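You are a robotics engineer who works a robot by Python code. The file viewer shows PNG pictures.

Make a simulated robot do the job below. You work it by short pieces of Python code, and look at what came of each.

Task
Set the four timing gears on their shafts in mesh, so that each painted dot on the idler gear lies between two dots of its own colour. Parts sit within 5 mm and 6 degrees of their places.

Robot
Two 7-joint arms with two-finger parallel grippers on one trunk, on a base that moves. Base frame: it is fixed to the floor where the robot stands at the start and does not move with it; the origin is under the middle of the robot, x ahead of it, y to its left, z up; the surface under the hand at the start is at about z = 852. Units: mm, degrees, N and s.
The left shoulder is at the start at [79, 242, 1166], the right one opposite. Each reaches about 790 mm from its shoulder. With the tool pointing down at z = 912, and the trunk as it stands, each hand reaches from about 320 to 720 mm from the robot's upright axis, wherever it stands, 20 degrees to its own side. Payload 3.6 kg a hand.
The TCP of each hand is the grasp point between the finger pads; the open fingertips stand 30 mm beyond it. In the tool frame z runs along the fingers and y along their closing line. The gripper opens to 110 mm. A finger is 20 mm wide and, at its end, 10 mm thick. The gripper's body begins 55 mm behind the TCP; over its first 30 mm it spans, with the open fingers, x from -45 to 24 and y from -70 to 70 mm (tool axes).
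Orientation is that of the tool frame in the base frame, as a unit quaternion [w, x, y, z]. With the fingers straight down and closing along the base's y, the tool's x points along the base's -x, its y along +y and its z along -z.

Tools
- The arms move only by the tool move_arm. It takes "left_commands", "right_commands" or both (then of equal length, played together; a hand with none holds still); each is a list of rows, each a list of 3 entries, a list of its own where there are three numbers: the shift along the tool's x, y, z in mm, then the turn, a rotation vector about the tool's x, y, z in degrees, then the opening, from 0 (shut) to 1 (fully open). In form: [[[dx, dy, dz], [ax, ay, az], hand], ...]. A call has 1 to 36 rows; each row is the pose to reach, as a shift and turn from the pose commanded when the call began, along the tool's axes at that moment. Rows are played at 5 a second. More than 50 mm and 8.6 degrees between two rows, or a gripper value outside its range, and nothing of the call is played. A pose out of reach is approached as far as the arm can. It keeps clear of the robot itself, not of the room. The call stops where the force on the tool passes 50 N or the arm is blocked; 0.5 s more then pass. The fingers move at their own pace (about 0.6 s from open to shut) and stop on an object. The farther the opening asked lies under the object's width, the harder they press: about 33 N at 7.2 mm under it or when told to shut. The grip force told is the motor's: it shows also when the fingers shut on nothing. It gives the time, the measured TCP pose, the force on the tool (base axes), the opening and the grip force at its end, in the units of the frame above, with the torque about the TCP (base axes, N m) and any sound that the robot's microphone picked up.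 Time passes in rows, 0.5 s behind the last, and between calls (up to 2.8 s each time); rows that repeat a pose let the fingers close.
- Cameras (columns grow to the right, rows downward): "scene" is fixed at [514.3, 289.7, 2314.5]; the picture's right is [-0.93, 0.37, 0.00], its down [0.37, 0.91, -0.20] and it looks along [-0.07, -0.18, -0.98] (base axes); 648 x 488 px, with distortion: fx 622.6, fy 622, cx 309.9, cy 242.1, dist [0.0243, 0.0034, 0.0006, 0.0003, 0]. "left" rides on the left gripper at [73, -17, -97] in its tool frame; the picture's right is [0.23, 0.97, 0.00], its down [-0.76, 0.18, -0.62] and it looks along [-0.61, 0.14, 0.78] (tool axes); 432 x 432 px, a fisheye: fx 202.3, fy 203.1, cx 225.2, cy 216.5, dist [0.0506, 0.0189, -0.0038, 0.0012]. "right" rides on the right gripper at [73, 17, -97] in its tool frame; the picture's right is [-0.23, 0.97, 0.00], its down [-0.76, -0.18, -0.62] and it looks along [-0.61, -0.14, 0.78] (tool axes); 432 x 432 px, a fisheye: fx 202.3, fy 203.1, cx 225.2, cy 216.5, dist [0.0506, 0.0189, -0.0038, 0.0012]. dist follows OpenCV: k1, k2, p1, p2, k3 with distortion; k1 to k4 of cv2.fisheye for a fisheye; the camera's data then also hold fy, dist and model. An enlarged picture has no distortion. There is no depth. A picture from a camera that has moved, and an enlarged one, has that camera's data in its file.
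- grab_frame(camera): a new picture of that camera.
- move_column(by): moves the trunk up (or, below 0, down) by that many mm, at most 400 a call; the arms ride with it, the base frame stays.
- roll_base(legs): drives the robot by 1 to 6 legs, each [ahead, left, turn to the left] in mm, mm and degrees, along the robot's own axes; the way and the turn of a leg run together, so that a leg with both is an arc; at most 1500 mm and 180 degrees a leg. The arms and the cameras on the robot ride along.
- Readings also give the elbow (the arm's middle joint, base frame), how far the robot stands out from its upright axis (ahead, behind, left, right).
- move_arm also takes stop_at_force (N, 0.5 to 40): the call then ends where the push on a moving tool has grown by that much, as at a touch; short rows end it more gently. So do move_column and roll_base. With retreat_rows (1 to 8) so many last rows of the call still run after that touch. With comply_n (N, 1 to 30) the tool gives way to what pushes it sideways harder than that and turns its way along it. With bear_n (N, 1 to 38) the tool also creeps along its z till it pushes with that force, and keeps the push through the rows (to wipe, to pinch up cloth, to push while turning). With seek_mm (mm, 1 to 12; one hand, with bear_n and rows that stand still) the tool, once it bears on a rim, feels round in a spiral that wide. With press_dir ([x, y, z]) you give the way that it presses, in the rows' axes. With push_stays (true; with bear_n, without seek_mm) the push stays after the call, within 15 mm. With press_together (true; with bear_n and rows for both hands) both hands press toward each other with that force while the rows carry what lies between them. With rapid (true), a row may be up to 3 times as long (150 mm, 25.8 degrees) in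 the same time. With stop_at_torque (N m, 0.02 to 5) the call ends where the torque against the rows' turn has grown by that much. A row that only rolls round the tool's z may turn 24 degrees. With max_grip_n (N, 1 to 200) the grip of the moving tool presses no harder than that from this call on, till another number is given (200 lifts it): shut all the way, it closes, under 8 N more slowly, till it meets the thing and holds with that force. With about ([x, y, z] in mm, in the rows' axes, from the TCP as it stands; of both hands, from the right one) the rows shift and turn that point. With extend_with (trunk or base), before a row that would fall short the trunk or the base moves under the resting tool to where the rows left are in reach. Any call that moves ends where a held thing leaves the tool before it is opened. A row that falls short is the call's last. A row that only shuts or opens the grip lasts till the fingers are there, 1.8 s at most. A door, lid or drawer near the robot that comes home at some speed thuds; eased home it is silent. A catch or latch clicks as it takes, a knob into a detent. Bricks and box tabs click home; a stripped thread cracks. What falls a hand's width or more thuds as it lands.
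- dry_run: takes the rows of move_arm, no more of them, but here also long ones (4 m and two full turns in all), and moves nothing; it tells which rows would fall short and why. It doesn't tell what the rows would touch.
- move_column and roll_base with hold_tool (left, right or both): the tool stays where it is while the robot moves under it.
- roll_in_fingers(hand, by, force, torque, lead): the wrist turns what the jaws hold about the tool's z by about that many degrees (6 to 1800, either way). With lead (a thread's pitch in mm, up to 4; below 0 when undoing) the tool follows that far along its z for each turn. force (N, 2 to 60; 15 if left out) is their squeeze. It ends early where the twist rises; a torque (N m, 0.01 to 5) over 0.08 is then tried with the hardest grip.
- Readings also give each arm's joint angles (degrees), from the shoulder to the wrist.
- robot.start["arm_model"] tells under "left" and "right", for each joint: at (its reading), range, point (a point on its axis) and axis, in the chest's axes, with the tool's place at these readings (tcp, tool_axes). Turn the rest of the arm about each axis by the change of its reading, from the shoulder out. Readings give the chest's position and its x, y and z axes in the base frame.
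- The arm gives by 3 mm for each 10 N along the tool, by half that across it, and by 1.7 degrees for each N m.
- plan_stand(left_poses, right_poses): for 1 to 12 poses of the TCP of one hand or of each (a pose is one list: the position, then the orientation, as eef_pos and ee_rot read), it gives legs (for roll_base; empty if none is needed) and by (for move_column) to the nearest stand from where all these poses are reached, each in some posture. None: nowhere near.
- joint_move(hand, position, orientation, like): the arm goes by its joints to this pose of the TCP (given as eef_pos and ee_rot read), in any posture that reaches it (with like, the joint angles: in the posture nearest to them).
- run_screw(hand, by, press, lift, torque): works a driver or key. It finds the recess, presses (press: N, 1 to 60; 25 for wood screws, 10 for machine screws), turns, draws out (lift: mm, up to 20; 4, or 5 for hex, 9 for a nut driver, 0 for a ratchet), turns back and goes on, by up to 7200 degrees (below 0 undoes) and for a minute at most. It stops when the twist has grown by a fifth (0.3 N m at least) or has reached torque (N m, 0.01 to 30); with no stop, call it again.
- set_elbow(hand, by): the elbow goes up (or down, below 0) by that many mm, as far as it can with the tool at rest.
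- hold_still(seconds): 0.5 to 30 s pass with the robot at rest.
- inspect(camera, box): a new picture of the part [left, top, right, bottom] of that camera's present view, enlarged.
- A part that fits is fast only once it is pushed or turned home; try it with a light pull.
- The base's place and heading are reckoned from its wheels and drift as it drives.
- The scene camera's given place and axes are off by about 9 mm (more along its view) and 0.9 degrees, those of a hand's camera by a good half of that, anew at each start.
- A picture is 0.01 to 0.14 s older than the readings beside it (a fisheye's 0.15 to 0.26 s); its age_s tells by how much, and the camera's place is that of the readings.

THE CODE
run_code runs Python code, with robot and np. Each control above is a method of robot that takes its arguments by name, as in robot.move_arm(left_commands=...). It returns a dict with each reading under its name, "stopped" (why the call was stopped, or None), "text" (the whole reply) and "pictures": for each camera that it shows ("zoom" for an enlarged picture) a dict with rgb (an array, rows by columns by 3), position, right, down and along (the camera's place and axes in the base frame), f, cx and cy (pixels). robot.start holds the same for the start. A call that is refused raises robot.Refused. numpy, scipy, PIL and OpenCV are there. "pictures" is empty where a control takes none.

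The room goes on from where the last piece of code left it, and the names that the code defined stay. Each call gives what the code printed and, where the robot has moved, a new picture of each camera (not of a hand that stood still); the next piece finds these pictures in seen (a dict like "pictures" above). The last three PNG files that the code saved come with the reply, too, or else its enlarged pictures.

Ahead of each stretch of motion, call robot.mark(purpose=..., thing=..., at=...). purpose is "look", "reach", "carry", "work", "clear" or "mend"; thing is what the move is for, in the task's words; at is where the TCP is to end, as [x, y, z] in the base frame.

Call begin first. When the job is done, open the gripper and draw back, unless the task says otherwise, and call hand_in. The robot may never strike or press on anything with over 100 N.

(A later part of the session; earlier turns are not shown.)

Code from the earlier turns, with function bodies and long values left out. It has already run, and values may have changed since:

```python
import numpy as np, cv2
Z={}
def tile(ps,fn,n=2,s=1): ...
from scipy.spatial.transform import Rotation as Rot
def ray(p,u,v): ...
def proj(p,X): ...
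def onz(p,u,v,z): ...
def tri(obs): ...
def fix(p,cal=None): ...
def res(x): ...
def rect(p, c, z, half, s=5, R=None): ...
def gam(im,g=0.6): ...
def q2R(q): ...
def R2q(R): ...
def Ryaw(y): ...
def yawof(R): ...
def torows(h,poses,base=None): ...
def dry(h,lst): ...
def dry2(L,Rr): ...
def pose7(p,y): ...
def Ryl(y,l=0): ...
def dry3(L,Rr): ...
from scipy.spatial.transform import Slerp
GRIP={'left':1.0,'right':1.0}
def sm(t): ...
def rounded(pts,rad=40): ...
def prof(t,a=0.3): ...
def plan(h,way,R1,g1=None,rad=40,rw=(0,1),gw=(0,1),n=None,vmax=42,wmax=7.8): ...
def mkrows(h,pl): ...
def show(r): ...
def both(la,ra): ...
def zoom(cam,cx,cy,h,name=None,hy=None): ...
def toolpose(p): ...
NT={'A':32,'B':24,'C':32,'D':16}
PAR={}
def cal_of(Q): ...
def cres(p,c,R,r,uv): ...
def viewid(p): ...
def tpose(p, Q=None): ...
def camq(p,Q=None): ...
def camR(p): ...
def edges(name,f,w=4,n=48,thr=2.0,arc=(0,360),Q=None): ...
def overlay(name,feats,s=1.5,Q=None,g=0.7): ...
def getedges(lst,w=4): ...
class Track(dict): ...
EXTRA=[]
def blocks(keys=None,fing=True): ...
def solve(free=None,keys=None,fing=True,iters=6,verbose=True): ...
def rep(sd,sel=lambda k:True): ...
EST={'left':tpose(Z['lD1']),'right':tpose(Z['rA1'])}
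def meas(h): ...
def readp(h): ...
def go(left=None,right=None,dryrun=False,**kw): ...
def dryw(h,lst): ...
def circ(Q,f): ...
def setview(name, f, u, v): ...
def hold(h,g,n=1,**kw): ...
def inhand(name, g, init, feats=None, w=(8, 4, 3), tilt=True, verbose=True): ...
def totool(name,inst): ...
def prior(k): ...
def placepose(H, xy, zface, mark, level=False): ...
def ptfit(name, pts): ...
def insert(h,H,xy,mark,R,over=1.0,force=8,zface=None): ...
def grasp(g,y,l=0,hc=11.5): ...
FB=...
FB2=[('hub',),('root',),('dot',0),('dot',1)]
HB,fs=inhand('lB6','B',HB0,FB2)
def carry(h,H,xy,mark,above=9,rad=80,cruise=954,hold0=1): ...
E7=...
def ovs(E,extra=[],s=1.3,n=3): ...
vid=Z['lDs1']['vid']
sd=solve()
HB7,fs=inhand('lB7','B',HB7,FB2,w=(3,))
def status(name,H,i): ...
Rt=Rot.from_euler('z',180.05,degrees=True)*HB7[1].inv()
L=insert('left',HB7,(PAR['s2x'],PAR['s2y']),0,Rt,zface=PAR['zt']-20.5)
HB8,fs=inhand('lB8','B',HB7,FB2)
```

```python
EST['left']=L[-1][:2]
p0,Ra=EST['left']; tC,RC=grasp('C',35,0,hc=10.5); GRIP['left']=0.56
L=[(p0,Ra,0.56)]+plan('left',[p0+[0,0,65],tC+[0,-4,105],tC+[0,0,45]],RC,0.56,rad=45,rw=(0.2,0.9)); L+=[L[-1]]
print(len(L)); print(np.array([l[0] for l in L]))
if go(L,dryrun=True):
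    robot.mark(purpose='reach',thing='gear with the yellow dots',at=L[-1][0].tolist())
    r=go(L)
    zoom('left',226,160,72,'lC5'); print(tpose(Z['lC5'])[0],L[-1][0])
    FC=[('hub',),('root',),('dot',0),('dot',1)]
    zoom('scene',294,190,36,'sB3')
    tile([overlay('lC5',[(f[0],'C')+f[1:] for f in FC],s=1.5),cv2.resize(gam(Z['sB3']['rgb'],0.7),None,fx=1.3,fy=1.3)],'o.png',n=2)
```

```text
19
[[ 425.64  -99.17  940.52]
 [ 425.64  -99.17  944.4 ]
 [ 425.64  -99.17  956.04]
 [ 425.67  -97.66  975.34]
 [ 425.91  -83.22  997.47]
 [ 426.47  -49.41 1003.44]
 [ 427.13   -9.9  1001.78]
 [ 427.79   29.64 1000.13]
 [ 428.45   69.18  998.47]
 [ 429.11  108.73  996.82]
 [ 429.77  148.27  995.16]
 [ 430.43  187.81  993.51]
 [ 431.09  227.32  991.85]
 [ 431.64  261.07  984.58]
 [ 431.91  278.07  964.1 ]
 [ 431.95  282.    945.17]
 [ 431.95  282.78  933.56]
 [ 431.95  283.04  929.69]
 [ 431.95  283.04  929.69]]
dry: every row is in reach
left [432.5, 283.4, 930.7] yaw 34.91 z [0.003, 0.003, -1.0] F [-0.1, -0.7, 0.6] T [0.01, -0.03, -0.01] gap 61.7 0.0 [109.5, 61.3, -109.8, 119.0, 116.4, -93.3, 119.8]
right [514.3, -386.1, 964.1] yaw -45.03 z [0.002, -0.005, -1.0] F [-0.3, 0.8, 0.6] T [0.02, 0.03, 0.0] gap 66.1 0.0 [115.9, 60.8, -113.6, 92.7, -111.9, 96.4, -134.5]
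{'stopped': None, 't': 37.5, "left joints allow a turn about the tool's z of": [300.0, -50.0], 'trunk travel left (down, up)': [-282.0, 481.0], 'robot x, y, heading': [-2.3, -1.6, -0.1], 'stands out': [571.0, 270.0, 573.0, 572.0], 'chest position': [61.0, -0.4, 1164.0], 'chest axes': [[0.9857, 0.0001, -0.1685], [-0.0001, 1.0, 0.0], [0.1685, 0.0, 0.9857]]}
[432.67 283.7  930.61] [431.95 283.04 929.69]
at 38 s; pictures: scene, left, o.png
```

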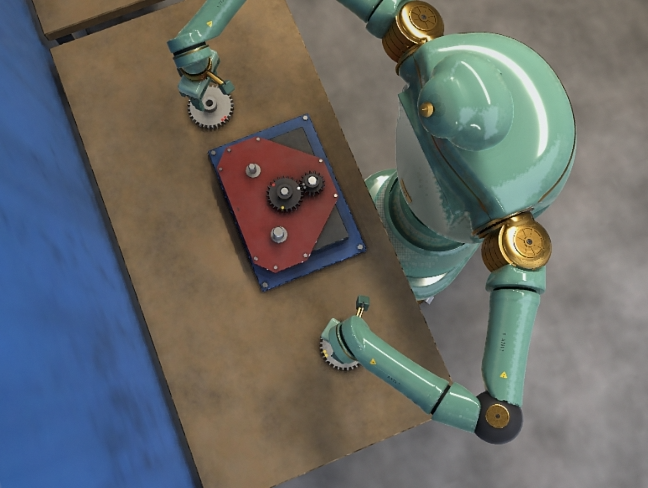

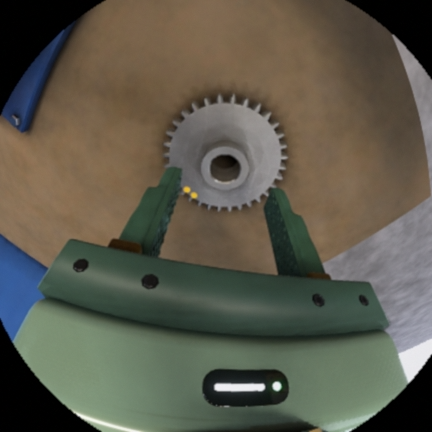

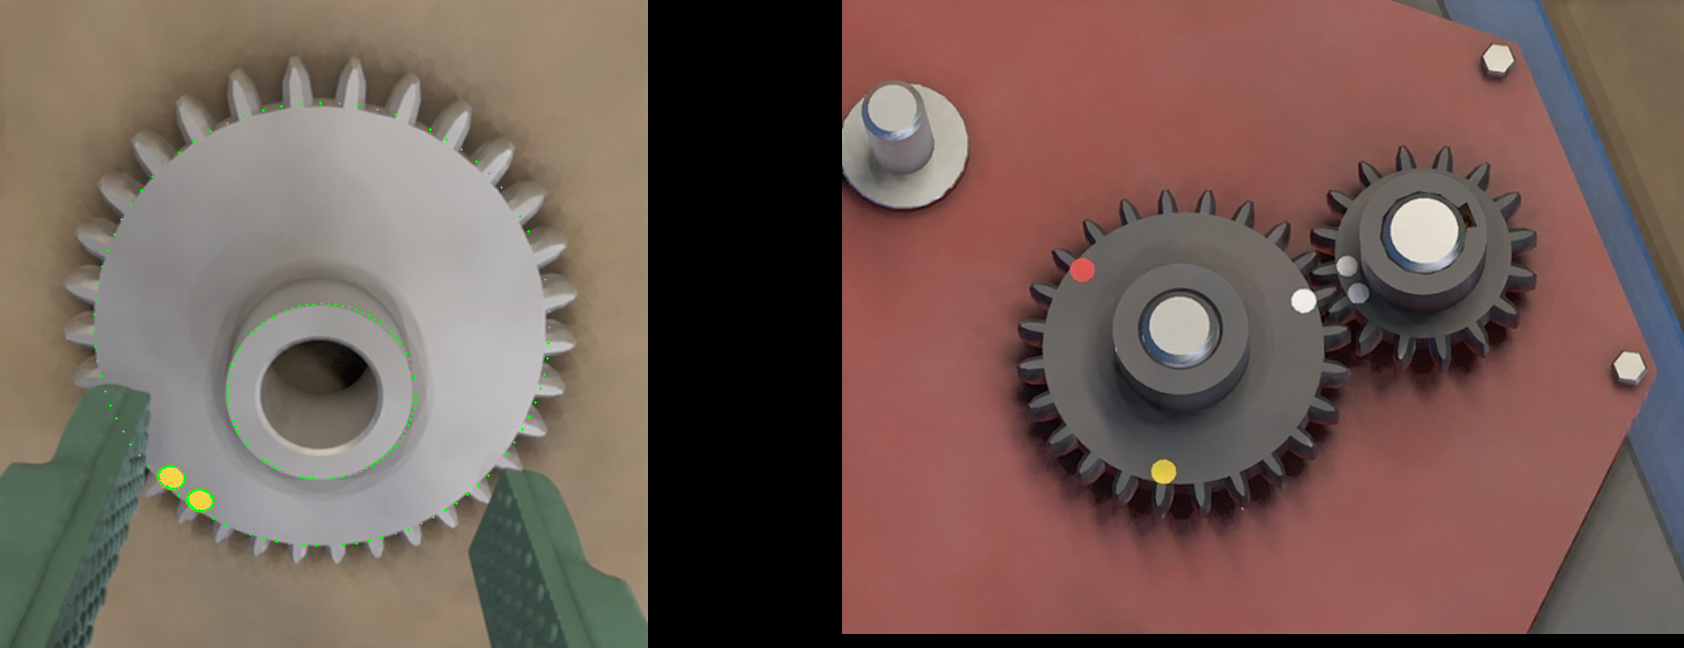

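```python
vid=Z['lC5']['vid']; E8=[('lC5',(f[0],'C')+f[1:]) for f in FC]
getedges(E8,5); sd=solve(lambda k:k.startswith(vid+'_'),E8,False); getedges(E8,3)
PAR.update(Bsx=PAR['s2x'],Bsy=PAR['s2y'],Bsz=PAR['zt']-20,Bsa=180.)
E9=[('sB3',(f[0],'Bs')+f[1:]) for f in FB]+[('sB3',('top','2'))]
getedges(E9,3); sd=solve(); rep(sd,lambda k:k.startswith(('s2','z','C','Bs',vid+'_')))
t,R=tpose(Z['lC5']); print(t,yawof(R),R.apply([0,0,1]).round(4).tolist(),EST['left'][0])
EST['left']=(t,RC)
tC,RC=grasp('C',35,0,hc=10.3); p0=t
L=plan('left',[np.r_[tC[:2],p0[2]-20],tC],RC,n=6,rad=15); L=[(p,R,0.51) for p,R,g in L]; L+=[L[-1],(tC,RC,0.0)]
assert np.linalg.norm((tC-p0)[:2])<3
robot.mark(purpose='reach',thing='gear with the yellow dots',at=tC.tolist())
r=go(L,max_grip_n=7); EST['left']=(tC,RC)
zoom('left',226,170,84,'lC6'); tpose(Z['lC6'])
HC0=(RC.inv().apply(np.array([PAR['Cx'],PAR['Cy'],PAR['zf']])-tC),RC.inv()*Rot.from_euler('z',PAR['Ca'],degrees=True)); print(HC0[0])
HC,fs=inhand('lC6','C',HC0,[('hub',),('root',)])
def teeth(im,name,inst,s,col=(255,0,0)):
    g=inst[0]; c,Rm,r0=circ(PAR,('root',inst)); p=camq(Z[name]); N=NT[g]
    for k in range(N):
        a=np.radians((0 if g=='B' else 180/N)+360/N*k)
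        uv=(proj(p,[c+Rm@[rr*np.cos(a),rr*np.sin(a),0] for rr in (r0,r0+6.5)])+.5)*s-.5
        if np.abs(uv).max()<3000: cv2.line(im,tuple(np.round(uv[0]).astype(int).tolist()),tuple(np.round(uv[1]).astype(int).tolist()),col,1,cv2.LINE_AA)
    return im
tile([teeth(overlay('lC6',fs,s=2.2),'lC6','C_lC6',2.2)],'o.png',n=1)
```

```text
n 144 median |r| 0.136 step 0.001
n 4520 median |r| 0.191 step 0.002
s2x=430.35(0.35)  s2y=-96.12(0.34)  s2rt=7.97(0.03)  s2rc=17.84(0.04)  zt=927.29(0.58)  zc=894.55(0.60)  zf=851.05(0.61)  Cx=432.08(0.36)  Cy=283.07(0.34)  Ca=1.74(0.11)  Crh=20.03(0.05)  Crr=51.88(0.07)  Crd=48.91(0.10)  v14_0=-0.67(0.37)  v14_1=-0.08(0.38)  v14_2=0.77(0.37)  v14_3=-0.01(0.15)  v14_4=0.03(0.15)  v14_5=-0.03(0.15)  Bsx=430.30(0.40)  Bsy=-95.73(0.85)  Bsz=907.63(2.83)  Bsa=179.85(0.24)
[432.   283.62 931.38] 35.01173653223761 [0.0022, 0.0047, -1.0] [431.95 283.04 929.69]
left [431.8, 282.5, 882.8] yaw 34.91 z [0.001, 0.004, -1.0] F [1.8, -1.0, 1.0] T [-0.04, -0.02, 0.0] gap 39.8 8.0 [102.7, 60.2, -110.6, 117.0, 108.4, -87.4, 118.0]
right [514.4, -386.3, 963.9] yaw -45.03 z [0.002, -0.005, -1.0] F [0.4, 0.3, -0.1] T [0.02, 0.01, 0.02] gap 66.1 0.1 [115.9, 60.8, -113.6, 92.7, -111.9, 96.4, -134.5]
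{'stopped': None, 't': 40.5, "left joints allow a turn about the tool's z of": [290.0, -60.0], 'trunk travel left (down, up)': [-278.0, 485.0], 'robot x, y, heading': [-2.3, -1.6, -0.1], 'stands out': [571.0, 270.0, 570.0, 572.0], 'chest position': [61.2, -0.6, 1164.0], 'chest axes': [[0.9857, -0.0001, -0.1686], [0.0001, 1.0, 0.0002], [0.1686, -0.0002, 0.9857]]}
[ 0.   0.  33.3]
lC6 tool frame: face centre [ 0.45 -0.21 32.36] axis [-0.002, 0.0026, -1.0] mark dir -146.74 sd [   0.1     0.1     0.2  1000.      0.26    0.27]
at 41 s; pictures: scene, left, o.png
```

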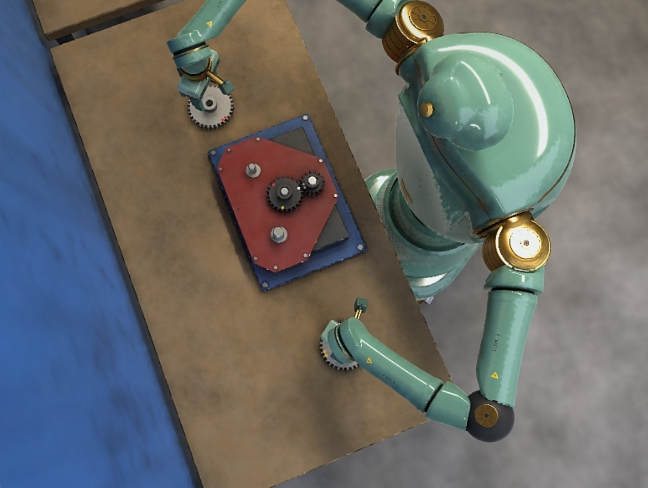

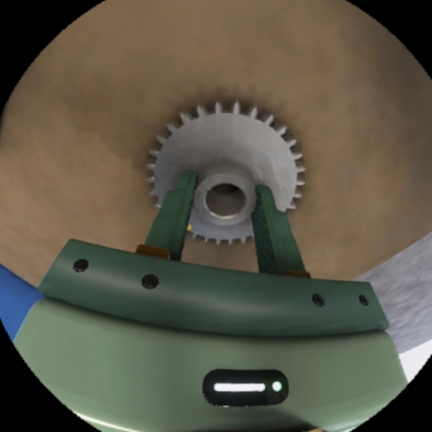

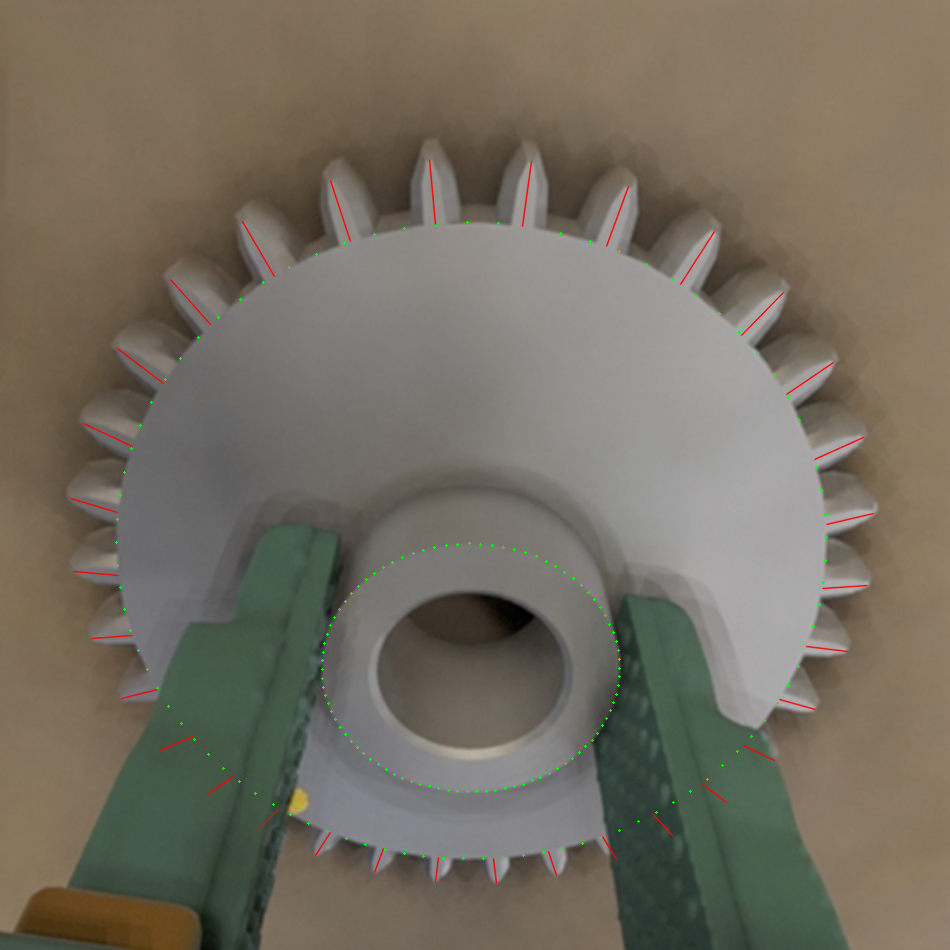

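```python
L=carry('left',HC,(PAR['s4x'],PAR['s4y']),-119.9,hold0=2)
if go(L,dryrun=True):
    robot.mark(purpose='carry',thing='gear with the yellow dots',at=L[-1][0].tolist())
    r=go(L,max_grip_n=30); EST['left']=L[-1][:2]
    zoom('left',226,170,84,'lC7'); tpose(Z['lC7'])
    HC7,fs=inhand('lC7','C',HC,[('hub',),('root',)])
    tile([teeth(overlay('lC7',fs,s=2.2),'lC7','C_lC7',2.2)],'o.png',n=1)
```

```text
turn -121.64236092527094 rows 27
[[431.83 282.64 839.99]
 [431.83 282.64 839.99]
 [431.86 282.44 841.54]
 [431.96 281.84 846.17]
 [432.12 280.84 853.9 ]
 [432.33 279.44 864.72]
 [432.6  277.57 878.61]
 [433.15 273.93 895.33]
 [434.32 266.47 914.07]
 [436.42 253.25 931.85]
 [439.31 235.21 944.62]
 [442.67 214.29 951.63]
 [446.2  192.35 953.93]
 [449.77 170.26 954.  ]
 [453.35 148.17 954.  ]
 [456.94 126.08 954.  ]
 [460.53 103.98 954.  ]
 [464.13  81.89 954.  ]
 [467.74  59.85 953.8 ]
 [471.    39.92 952.84]
 [473.76  23.13 951.05]
 [475.99   9.56 948.42]
 [477.66  -0.65 945.03]
 [478.74  -7.25 941.08]
 [479.24 -10.37 937.66]
 [479.36 -11.1  936.29]
 [479.36 -11.1  936.29]]
dry: every row is in reach
left [479.5, -12.0, 979.7] yaw -87.00 z [0.003, 0.009, -1.0] F [-0.8, 0.3, -8.2] T [0.01, -0.02, -0.02] gap 39.7 32.5 [99.8, 9.3, -88.6, 88.2, 126.3, -112.0, 28.5]
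right [514.7, -386.2, 963.7] yaw -45.03 z [0.002, -0.005, -1.0] F [-0.5, 0.5, 0.9] T [0.03, 0.01, 0.0] gap 66.1 0.1 [115.9, 60.8, -113.6, 92.7, -111.9, 96.4, -134.5]
{'stopped': None, 't': 46.4, "left joints allow a turn about the tool's z of": [230.0, -180.0], 'trunk travel left (down, up)': [-278.0, 485.0], 'robot x, y, heading': [-2.3, -1.6, -0.1], 'stands out': [571.0, 270.0, 319.0, 572.0], 'chest position': [61.5, -0.5, 1164.0], 'chest axes': [[0.9856, 0.0, -0.169], [0.0, 1.0, 0.0001], [0.169, -0.0001, 0.9856]]}
lC7 tool frame: face centre [ 0.45 -0.25 32.31] axis [-0.0027, 0.0016, -1.0] mark dir -146.74 sd [   0.09    0.11    0.2  1000.      0.25    0.3 ]
at 46 s; pictures: scene, left, o.png
```

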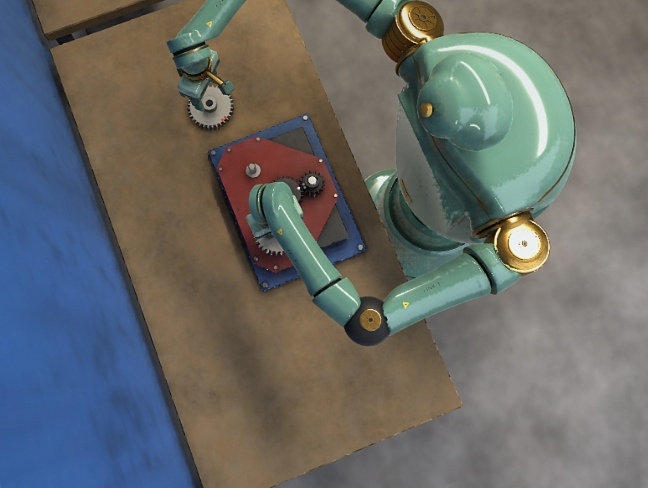

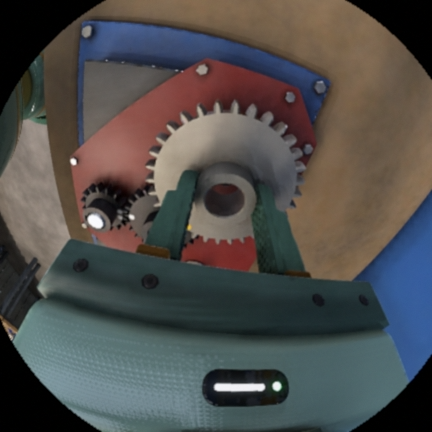

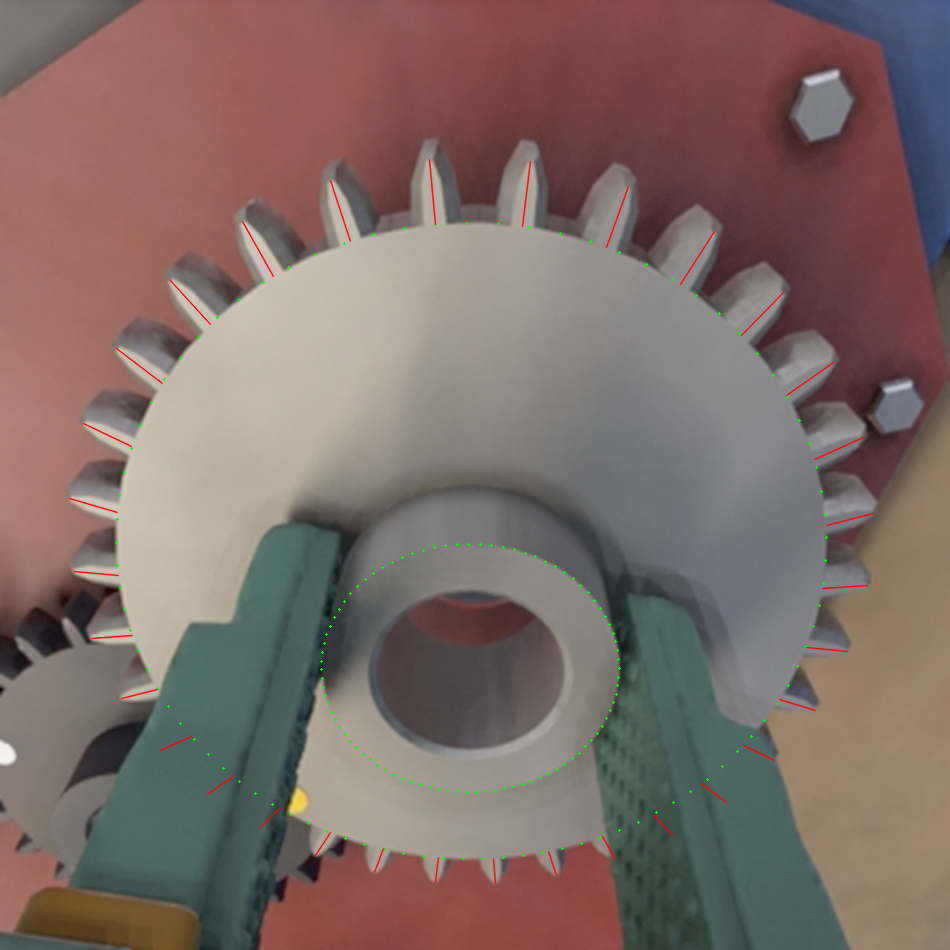

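```python
zoom('left',108,208,32,'lDs2'); zoom('left',203,70,14,'lb1'); zoom('left',290,97,14,'lb2'); zoom('left',308,149,14,'lb3'); zoom('left',74,161,14,'lb4')
for k in ('lDs2','lb1','lb2','lb3','lb4'): tpose(Z[k])
zoom('scene',280,262,34,'sb1',hy=22); zoom('scene',325,192,22,'sb4')
E10=[('lDs2',('top','3')),('lDs2',('hub','Ds')),('lDs2',('root','Ds')),('lDs2',('dot','Ds',0)),('lDs2',('dot','Bs',0)),('lDs2',('root','Bs'))]
tile([overlay('lDs2',[f for m,f in E10],s=1)]+[Z[k] for k in ('lb1','lb2','lb3','lb4','l4b')],'o.png',n=3)
tile([Z['sb1'],Z['sb4'],Z['sP1'],Z['s4']],'o2.png',n=2)
```

```text
at 46 s; pictures: o.png, o2.png
```

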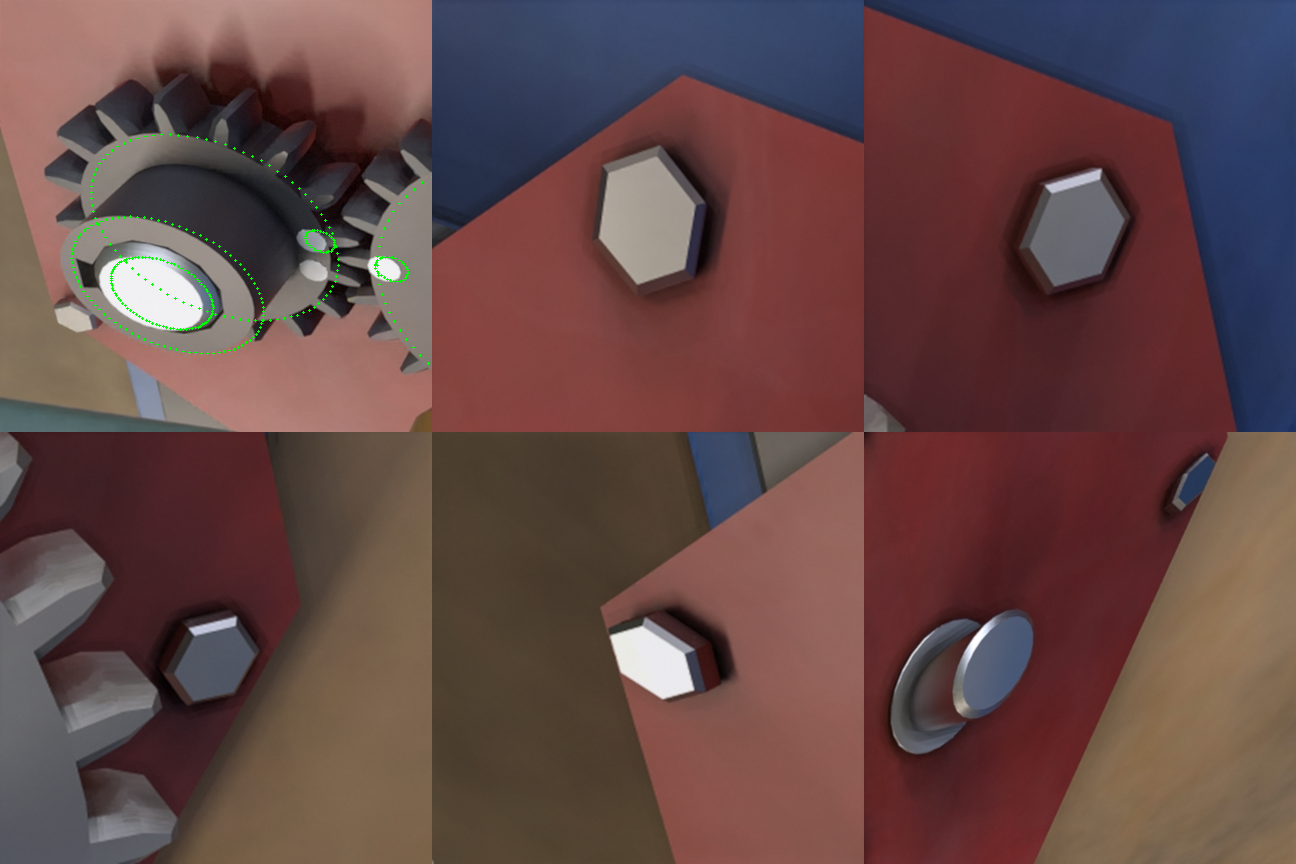

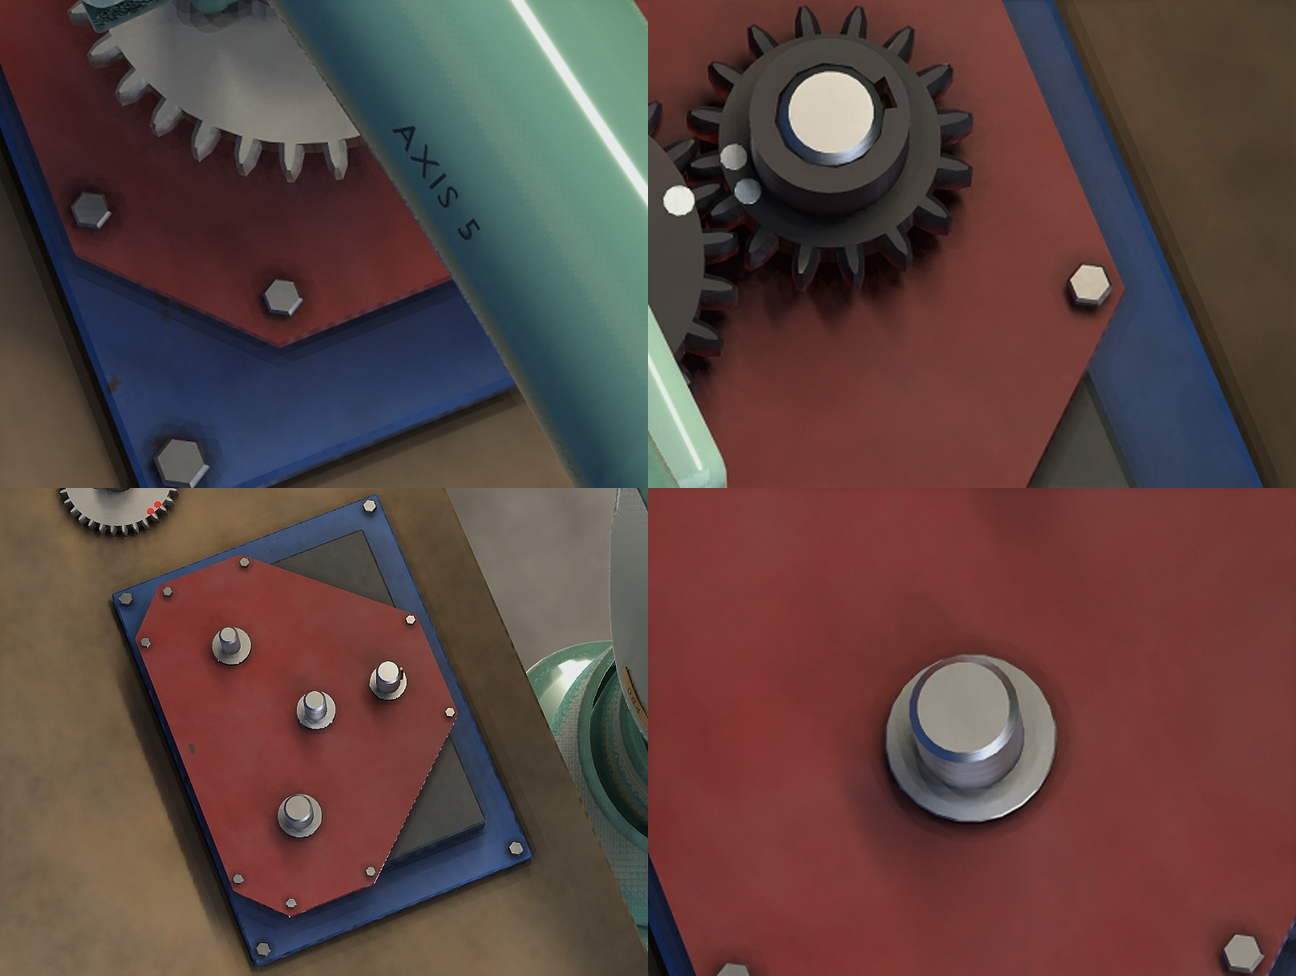

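```python
BO={'b1':[('lb1',215,217.5),('s4',594,462)],'b2':[('lb2',212.5,236),('sb1',281.5,296)],'b3':[('lb3',213,232),('sb1',90.5,209.5),('l4b',333,46)],
    'b4':[('lb4',216,226),('sb4',442,283.5),('sD3',544.6,334),('rplate',248.5,50)]}
def addbolt(k,obs):
    if k+'x' not in PAR:
        X,e=tri([(camq(Z[n]),u,v) for n,u,v in obs]); print(k,X,np.round(e,2)); PAR[k+'x'],PAR[k+'y']=X[:2]; PAR.setdefault('zb',X[2])
    for n,u,v in obs: EXTRA.append(lambda Q,k=k,n=n,u=u,v=v:(proj(camq(Z[n],Q),[Q[k+'x'],Q[k+'y'],Q['zb']])[0]-[u,v])/1.2)
for k,o in BO.items(): addbolt(k,o)
vid=Z['lDs2']['vid']
EXTRA.append(lambda Q:(proj(camq(Z['lDs2'],Q),circ(Q,('top','3'))[0])[0]-[153,292])/2)
sd=solve(lambda k:k.startswith(vid+'_') or k[0]=='b' or k=='zb',[],False)
EXTRA.pop(); getedges(E10,4); sd=solve(lambda k:k.startswith(vid+'_') or k[0]=='b' or k=='zb',E10,False); getedges(E10,3)
sd=solve(); rep(sd,lambda k:k.startswith(('s4','z','Bs','Ds','b',vid+'_')))
print([np.round(b(PAR)*1.2,1).tolist() for b in EXTRA])
HC7,fs=inhand('lC7','C',HC7,[('hub',),('root',)],w=(3,))
status('lC7',HC7,'4'); print(EST['left'][0])
tile([overlay('lDs2',[f for m,f in E10],s=1.5),teeth(overlay('sb1',[('root','C_lC7')],s=1.5),'sb1','C_lC7',1.5)],'o.png',n=2)
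```

```text
b1 [439.75  60.23 902.86] [0.38 0.38]
b2 [514.93  59.64 895.24] [0.27 0.27]
b3 [550.69  21.98 895.32] [0.07 0.05 0.1 ]
b4 [319.12 -48.28 896.99] [1.01 0.3  0.5  0.55]
n 24 median |r| 0.335 step 0.003
n 215 median |r| 0.275 step 0.007
n 4734 median |r| 0.196 step 0.005
s4x=479.25(0.32)  s4y=-11.04(0.28)  s4rt=10.45(0.03)  s4rc=19.84(0.05)  zt=927.47(0.57)  zc=894.73(0.59)  zf=851.17(0.60)  Dsx=360.46(0.33)  Dsy=-96.12(0.34)  Dsz=907.46(0.58)  Dsa=-0.15(0.26)  Bsx=430.16(0.34)  Bsy=-95.71(0.34)  Bsz=907.50(0.63)  Bsa=179.87(0.21)  v16_0=0.79(0.34)  v16_1=-0.46(0.37)  v16_2=-1.25(0.34)  v16_3=-0.05(0.13)  v16_4=-0.01(0.11)  v16_5=0.10(0.07)  b1x=439.46(0.34)  b1y=59.57(0.29)  zb=895.71(0.63)  b2x=514.91(0.37)  b2y=59.37(0.31)  b3x=550.61(0.40)  b3y=21.90(0.32)  b4x=319.17(0.37)  b4y=-48.53(0.36)
[[0.1, 0.5], [1.2, 1.3], [0.1, -0.1], [0.0, -0.6], [-0.1, -0.4], [-0.3, -0.5], [0.7, 0.5], [-0.0, 0.2], [-0.1, 0.6], [0.6, -0.3], [0.0, 0.5]]
lC7 tool frame: face centre [ 0.43 -0.24 32.35] axis [-0.0028, 0.0016, -1.0] mark dir -146.74 sd [   0.09    0.11    0.21 1000.      0.25    0.3 ]
tool [478.67 -12.86 979.19] -86.79360307345672 [0.0049, 0.0071, -1.0]
bore bottom [478.6  -12.11 934.85] shaft [479.25 -11.04 927.47] mark/tilt [-120.05   -0.17    0.56] [-0.0031, -0.0098, 0.9999]
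[479.6  -11.54 980.65]
at 46 s; pictures: o.png
```

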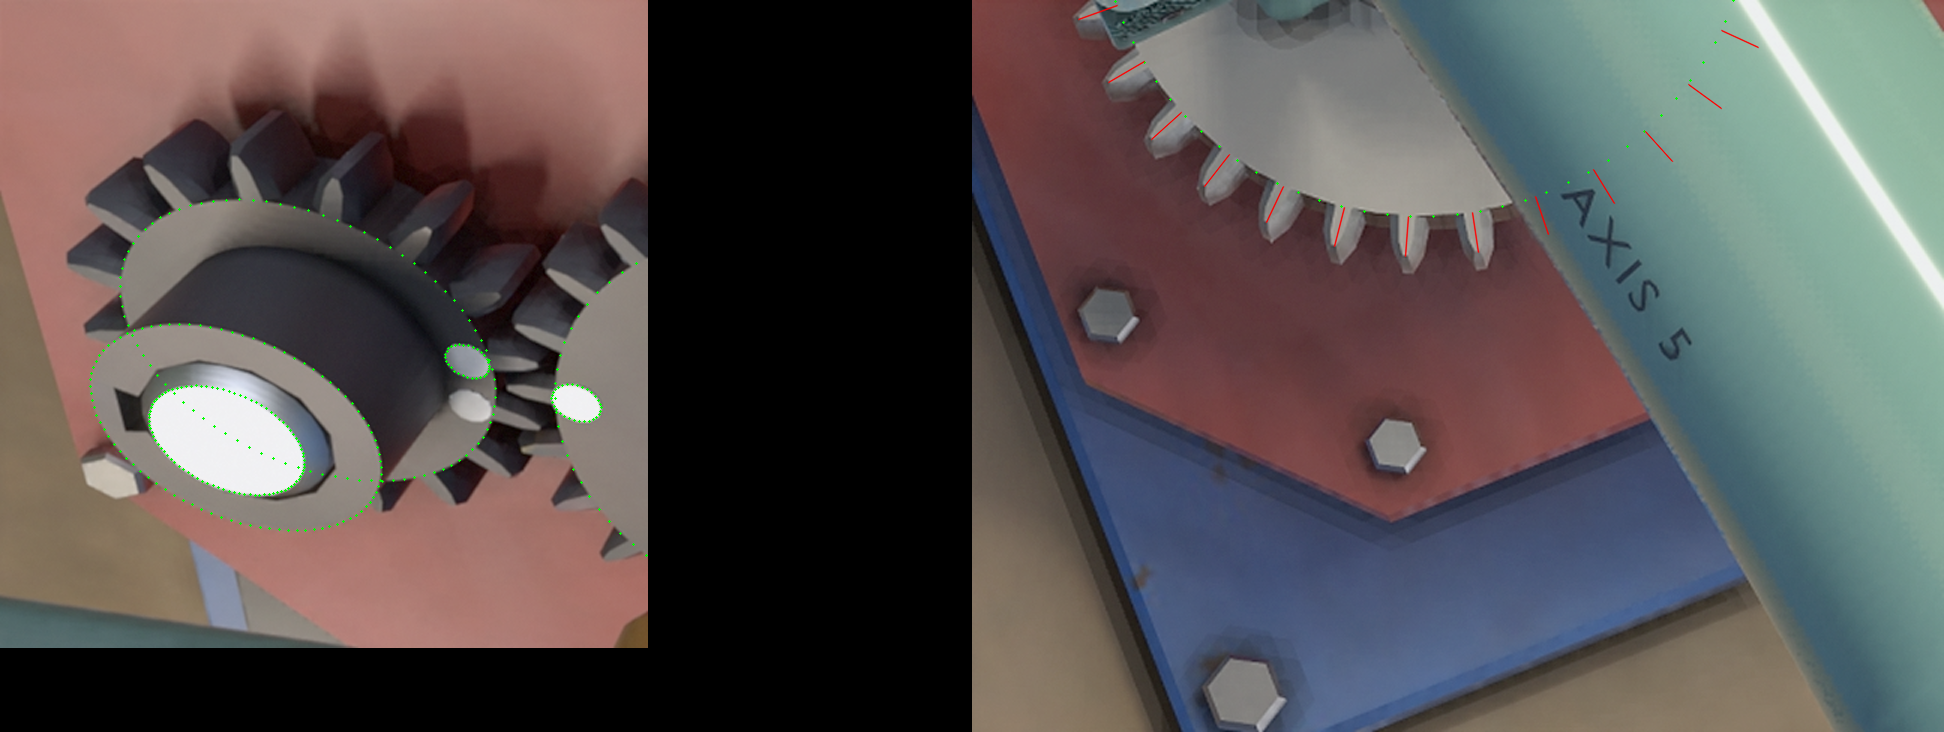

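```python
EST['left']=tpose(Z['lC7'])
Rt=Rot.from_euler('z',-119.9,degrees=True)*HC7[1].inv(); Rt=Slerp([0,1],Rot.concatenate([Rt,Ryl(yawof(Rt))]))(0.6)
L=insert('left',HC7,(PAR['s4x'],PAR['s4y']),0,Rt,zface=PAR['zt']-20.5)
print(len(L),L[-1][0],np.degrees((Rt*EST['left'][1].inv()).as_rotvec()))
robot.mark(purpose='carry',thing='gear with the yellow dots',at=L[-1][0].tolist())
r=go(L,stop_at_force=13)
zoom('left',215,185,90,'lC8'); HC8,fs=inhand('lC8','C',HC7,[('hub',),('root',)]); print(tpose(Z['lC8'])[0])
tile([overlay('lC8',fs,s=2)],'o.png',n=1)
```

```text
9 [479.49 -11.41 939.32] [-0.47  0.24  0.15]
left [478.7, -11.7, 939.8] yaw -86.60 z [0.0, -0.003, -1.0] F [-0.3, -0.9, -4.7] T [-0.03, -0.11, 0.01] gap 39.7 32.8 [94.8, 9.7, -89.4, 88.0, 120.2, -108.7, 26.7]
right [514.6, -386.2, 963.9] yaw -45.03 z [0.002, -0.005, -1.0] F [0.3, 0.5, 0.5] T [0.0, 0.02, 0.01] gap 66.1 0.1 [115.9, 60.8, -113.6, 92.7, -111.9, 96.4, -134.5]
{'stopped': None, 't': 48.6, "left joints allow a turn about the tool's z of": [220.0, -190.0], 'trunk travel left (down, up)': [-278.0, 485.0], 'robot x, y, heading': [-2.3, -1.6, -0.1], 'stands out': [571.0, 270.0, 321.0, 572.0], 'chest position': [61.4, -0.5, 1164.0], 'chest axes': [[0.9857, 0.0, -0.1688], [0.0, 1.0, 0.0001], [0.1688, -0.0001, 0.9857]]}
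lC8 tool frame: face centre [ 0.43 -0.24 32.3 ] axis [-0.002, 0.0015, -1.0] mark dir -146.74 sd [   0.1     0.11    0.22 1000.      0.27    0.32]
[479.16 -10.87 940.44]
at 49 s; pictures: scene, left, o.png
```

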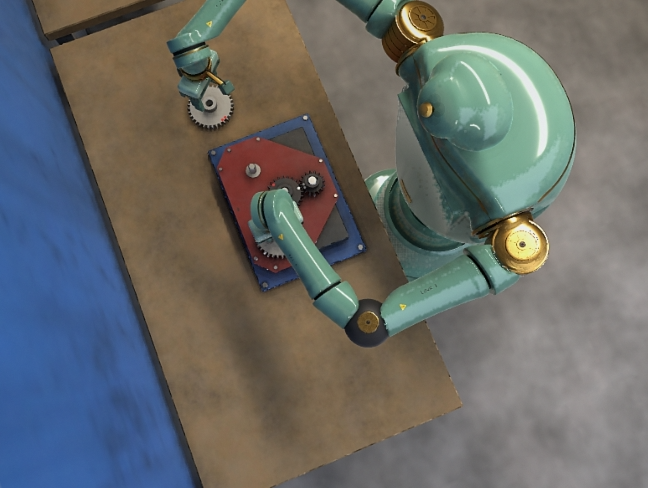

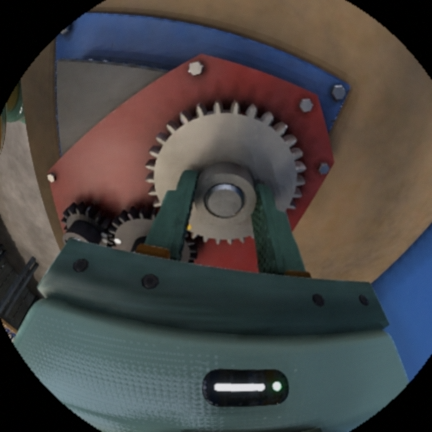

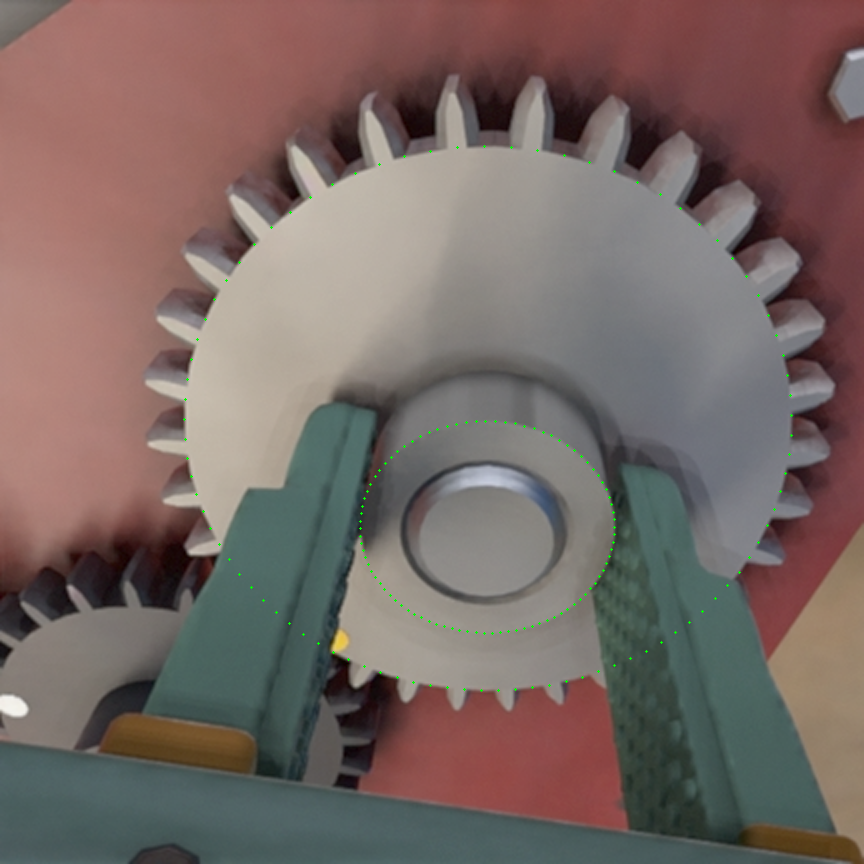

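```python
EST['left']=L[-1][:2]
zoom('right',224,146,56,'rA2'); tpose(Z['rA2']); vid=Z['rA2']['vid']
E11=[('rA2',(f[0],'A')+f[1:]) for f in FC]
getedges(E11,6); sd=solve(lambda k:k.startswith(vid+'_'),E11,False); getedges(E11,3); sd=solve(lambda k:k.startswith(vid+'_'),E11,False)
t,R=tpose(Z['rA2']); print(t,yawof(R),R.apply([0,0,1]).round(4).tolist(),tpose(Z['rA1'])[0],PAR['Ax'],PAR['Ay'],PAR['Aa'])
tile([overlay('rA2',[f for m,f in E11],s=1.5)],'o0.png',n=1)
EST['right']=(t,R)
tA,RA_=grasp('A',-45,0,hc=10.8)
p0,Ra=EST['left']; GRIP['left']=0.56
Lp=plan('left',[p0+[0,0,70],np.array([465,230,1045.])],Ra,0.56,rad=45)
L=[(p0,Ra,0.56)]+Lp
Rp=plan('right',[np.r_[tA[:2],t[2]-35],tA],RA_,n=len(Lp),rad=25,rw=(0,0.5)); Rp=[(t,R,0.48)]+[(p,R_,0.48) for p,R_,g in Rp]
L+=[L[-1]]*2; Rp+=[Rp[-1],(tA,RA_,0.0)]
print(len(L),np.array([np.r_[a[0],b[0]] for a,b in zip(L,Rp)]))
assert np.linalg.norm((tA-t)[:2])<12
if go(L,Rp,dryrun=True):
    robot.mark(purpose='reach',thing='gear with the red dots',at=tA.tolist())
    r=go(L,Rp,max_grip_n=7); EST['right']=(tA,RA_); EST['left']=L[-1][:2]
    zoom('right',226,170,84,'rA3'); tpose(Z['rA3'])
    HA0=(RA_.inv().apply(np.array([PAR['Ax'],PAR['Ay'],PAR['zf']])-tA),RA_.inv()*Rot.from_euler('z',PAR['Aa'],degrees=True)); print(HA0[0])
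    HA,fs=inhand('rA3','A',HA0,FC,w=(10,5,3))
    zoom('scene',288,208,52,'sC3')
    tile([teeth(overlay('rA3',fs,s=2),'rA3','A_rA3',2),cv2.resize(gam(Z['sC3']['rgb'],0.7),None,fx=1.6,fy=1.6)],'o.png',n=2)
```

```text
n 151 median |r| 0.149 step 0.004
n 149 median |r| 0.188 step 0.003
[ 515.86 -386.81  963.29] -45.0088815126878 [0.0014, -0.0037, -1.0] [ 515.36 -387.02  963.16] 517.402065061285 -395.65022160847394 113.94950495696905
14 [[ 479.49  -11.41  939.32  515.86 -386.81  963.29]
 [ 479.49  -11.41  945.23  515.93 -387.19  961.78]
 [ 479.49  -11.41  962.95  516.13 -388.33  957.26]
 [ 479.15   -5.68  991.63  516.46 -390.22  949.7 ]
 [ 477.36   24.06 1014.03  516.82 -392.31  939.78]
 [ 475.06   62.48 1020.24  517.1  -393.92  929.63]
 [ 472.74  100.99 1025.93  517.29 -395.01  919.4 ]
 [ 470.43  139.5  1031.62  517.39 -395.56  909.14]
 [ 468.15  177.48 1037.24  517.4  -395.65  898.99]
 [ 466.4   206.66 1041.55  517.4  -395.65  891.2 ]
 [ 465.35  224.16 1044.14  517.4  -395.65  886.52]
 [ 465.    230.   1045.    517.4  -395.65  884.97]
 [ 465.    230.   1045.    517.4  -395.65  884.97]
 [ 465.    230.   1045.    517.4  -395.65  884.97]]
dry: every row is in reach
left [464.5, 230.9, 1045.1] yaw -86.60 z [0.0, -0.003, -1.0] F [0.0, 0.1, 1.0] T [-0.01, 0.0, 0.01] gap 61.5 0.0 [106.7, 50.7, -84.9, 110.5, 139.7, -121.4, 15.9]
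right [516.6, -394.7, 886.0] yaw -45.03 z [0.001, -0.003, -1.0] F [0.1, 0.6, 0.3] T [0.02, 0.04, 0.0] gap 35.5 8.0 [105.1, 60.0, -113.1, 89.1, -111.6, 85.0, -131.6]
{'stopped': None, 't': 53.7, "left joints allow a turn about the tool's z of": [220.0, -190.0], "right joints allow a turn about the tool's z of": [310.0, -40.0], 'trunk travel left (down, up)': [-278.0, 485.0], 'robot x, y, heading': [-2.3, -1.6, -0.1], 'stands out': [573.0, 270.0, 531.0, 569.0], 'chest position': [61.7, -0.4, 1164.0], 'chest axes': [[0.9856, 0.0, -0.1693], [0.0, 1.0, 0.0001], [0.1693, -0.0001, 0.9856]]}
[ 0.   0.  33.8]
rA3 tool frame: face centre [ 0.34  0.13 34.36] axis [-0.0023, -0.0001, -1.0] mark dir 21.10 sd [0.09 0.09 0.21 0.19 0.28 0.29]
at 54 s; pictures: scene, right, left, o0.png
```

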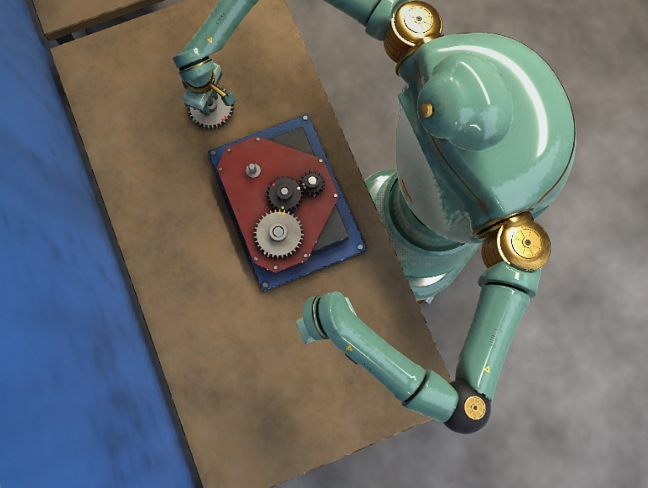

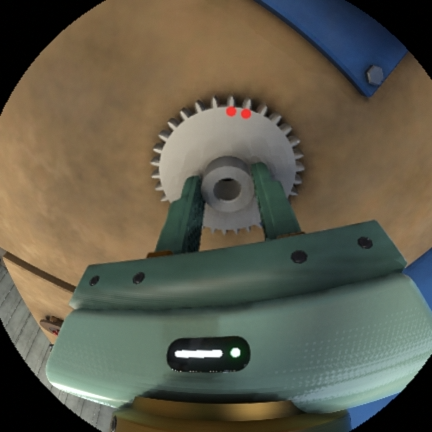

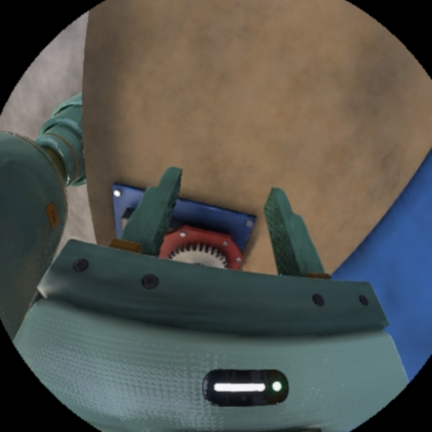

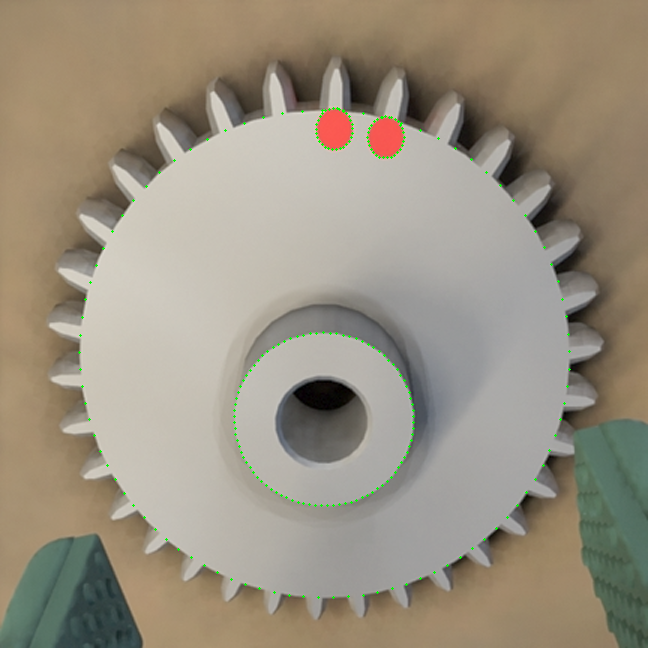

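```python
PAR.update(Csx=PAR['s4x'],Csy=PAR['s4y'],Csz=PAR['zt']-20,Csa=-120.,B2x=PAR['Bsx'],B2y=PAR['Bsy'],B2z=PAR['zt']-20,B2a=180.)
zoom('scene',283,212,42,'sC4')
E12=[('sC4',(f[0],'Cs')+f[1:]) for f in FC]+[('sC4',(f[0],'B2')+f[1:]) for f in FB]
getedges(E12,3); sd=solve(lambda k:k[:2] in('Cs','B2') and k[-1]!='z',E12,False); rep(sd)
tile([teeth(overlay('rA3',fs,s=1.7),'rA3','A_rA3',1.7),cv2.resize(gam(Z['sC4']['rgb'],0.7),None,fx=1.6,fy=1.6,interpolation=cv2.INTER_CUBIC)],'o1.png',n=2)
```

```text
n 307 median |r| 0.107 step 0.002
Csx=479.18(0.09)  Csy=-11.29(0.10)  Csa=-119.64(0.29)  B2x=430.13(0.08)  B2y=-95.84(0.08)  B2a=179.81(0.27)
at 54 s; pictures: none, as the robot has not moved
```

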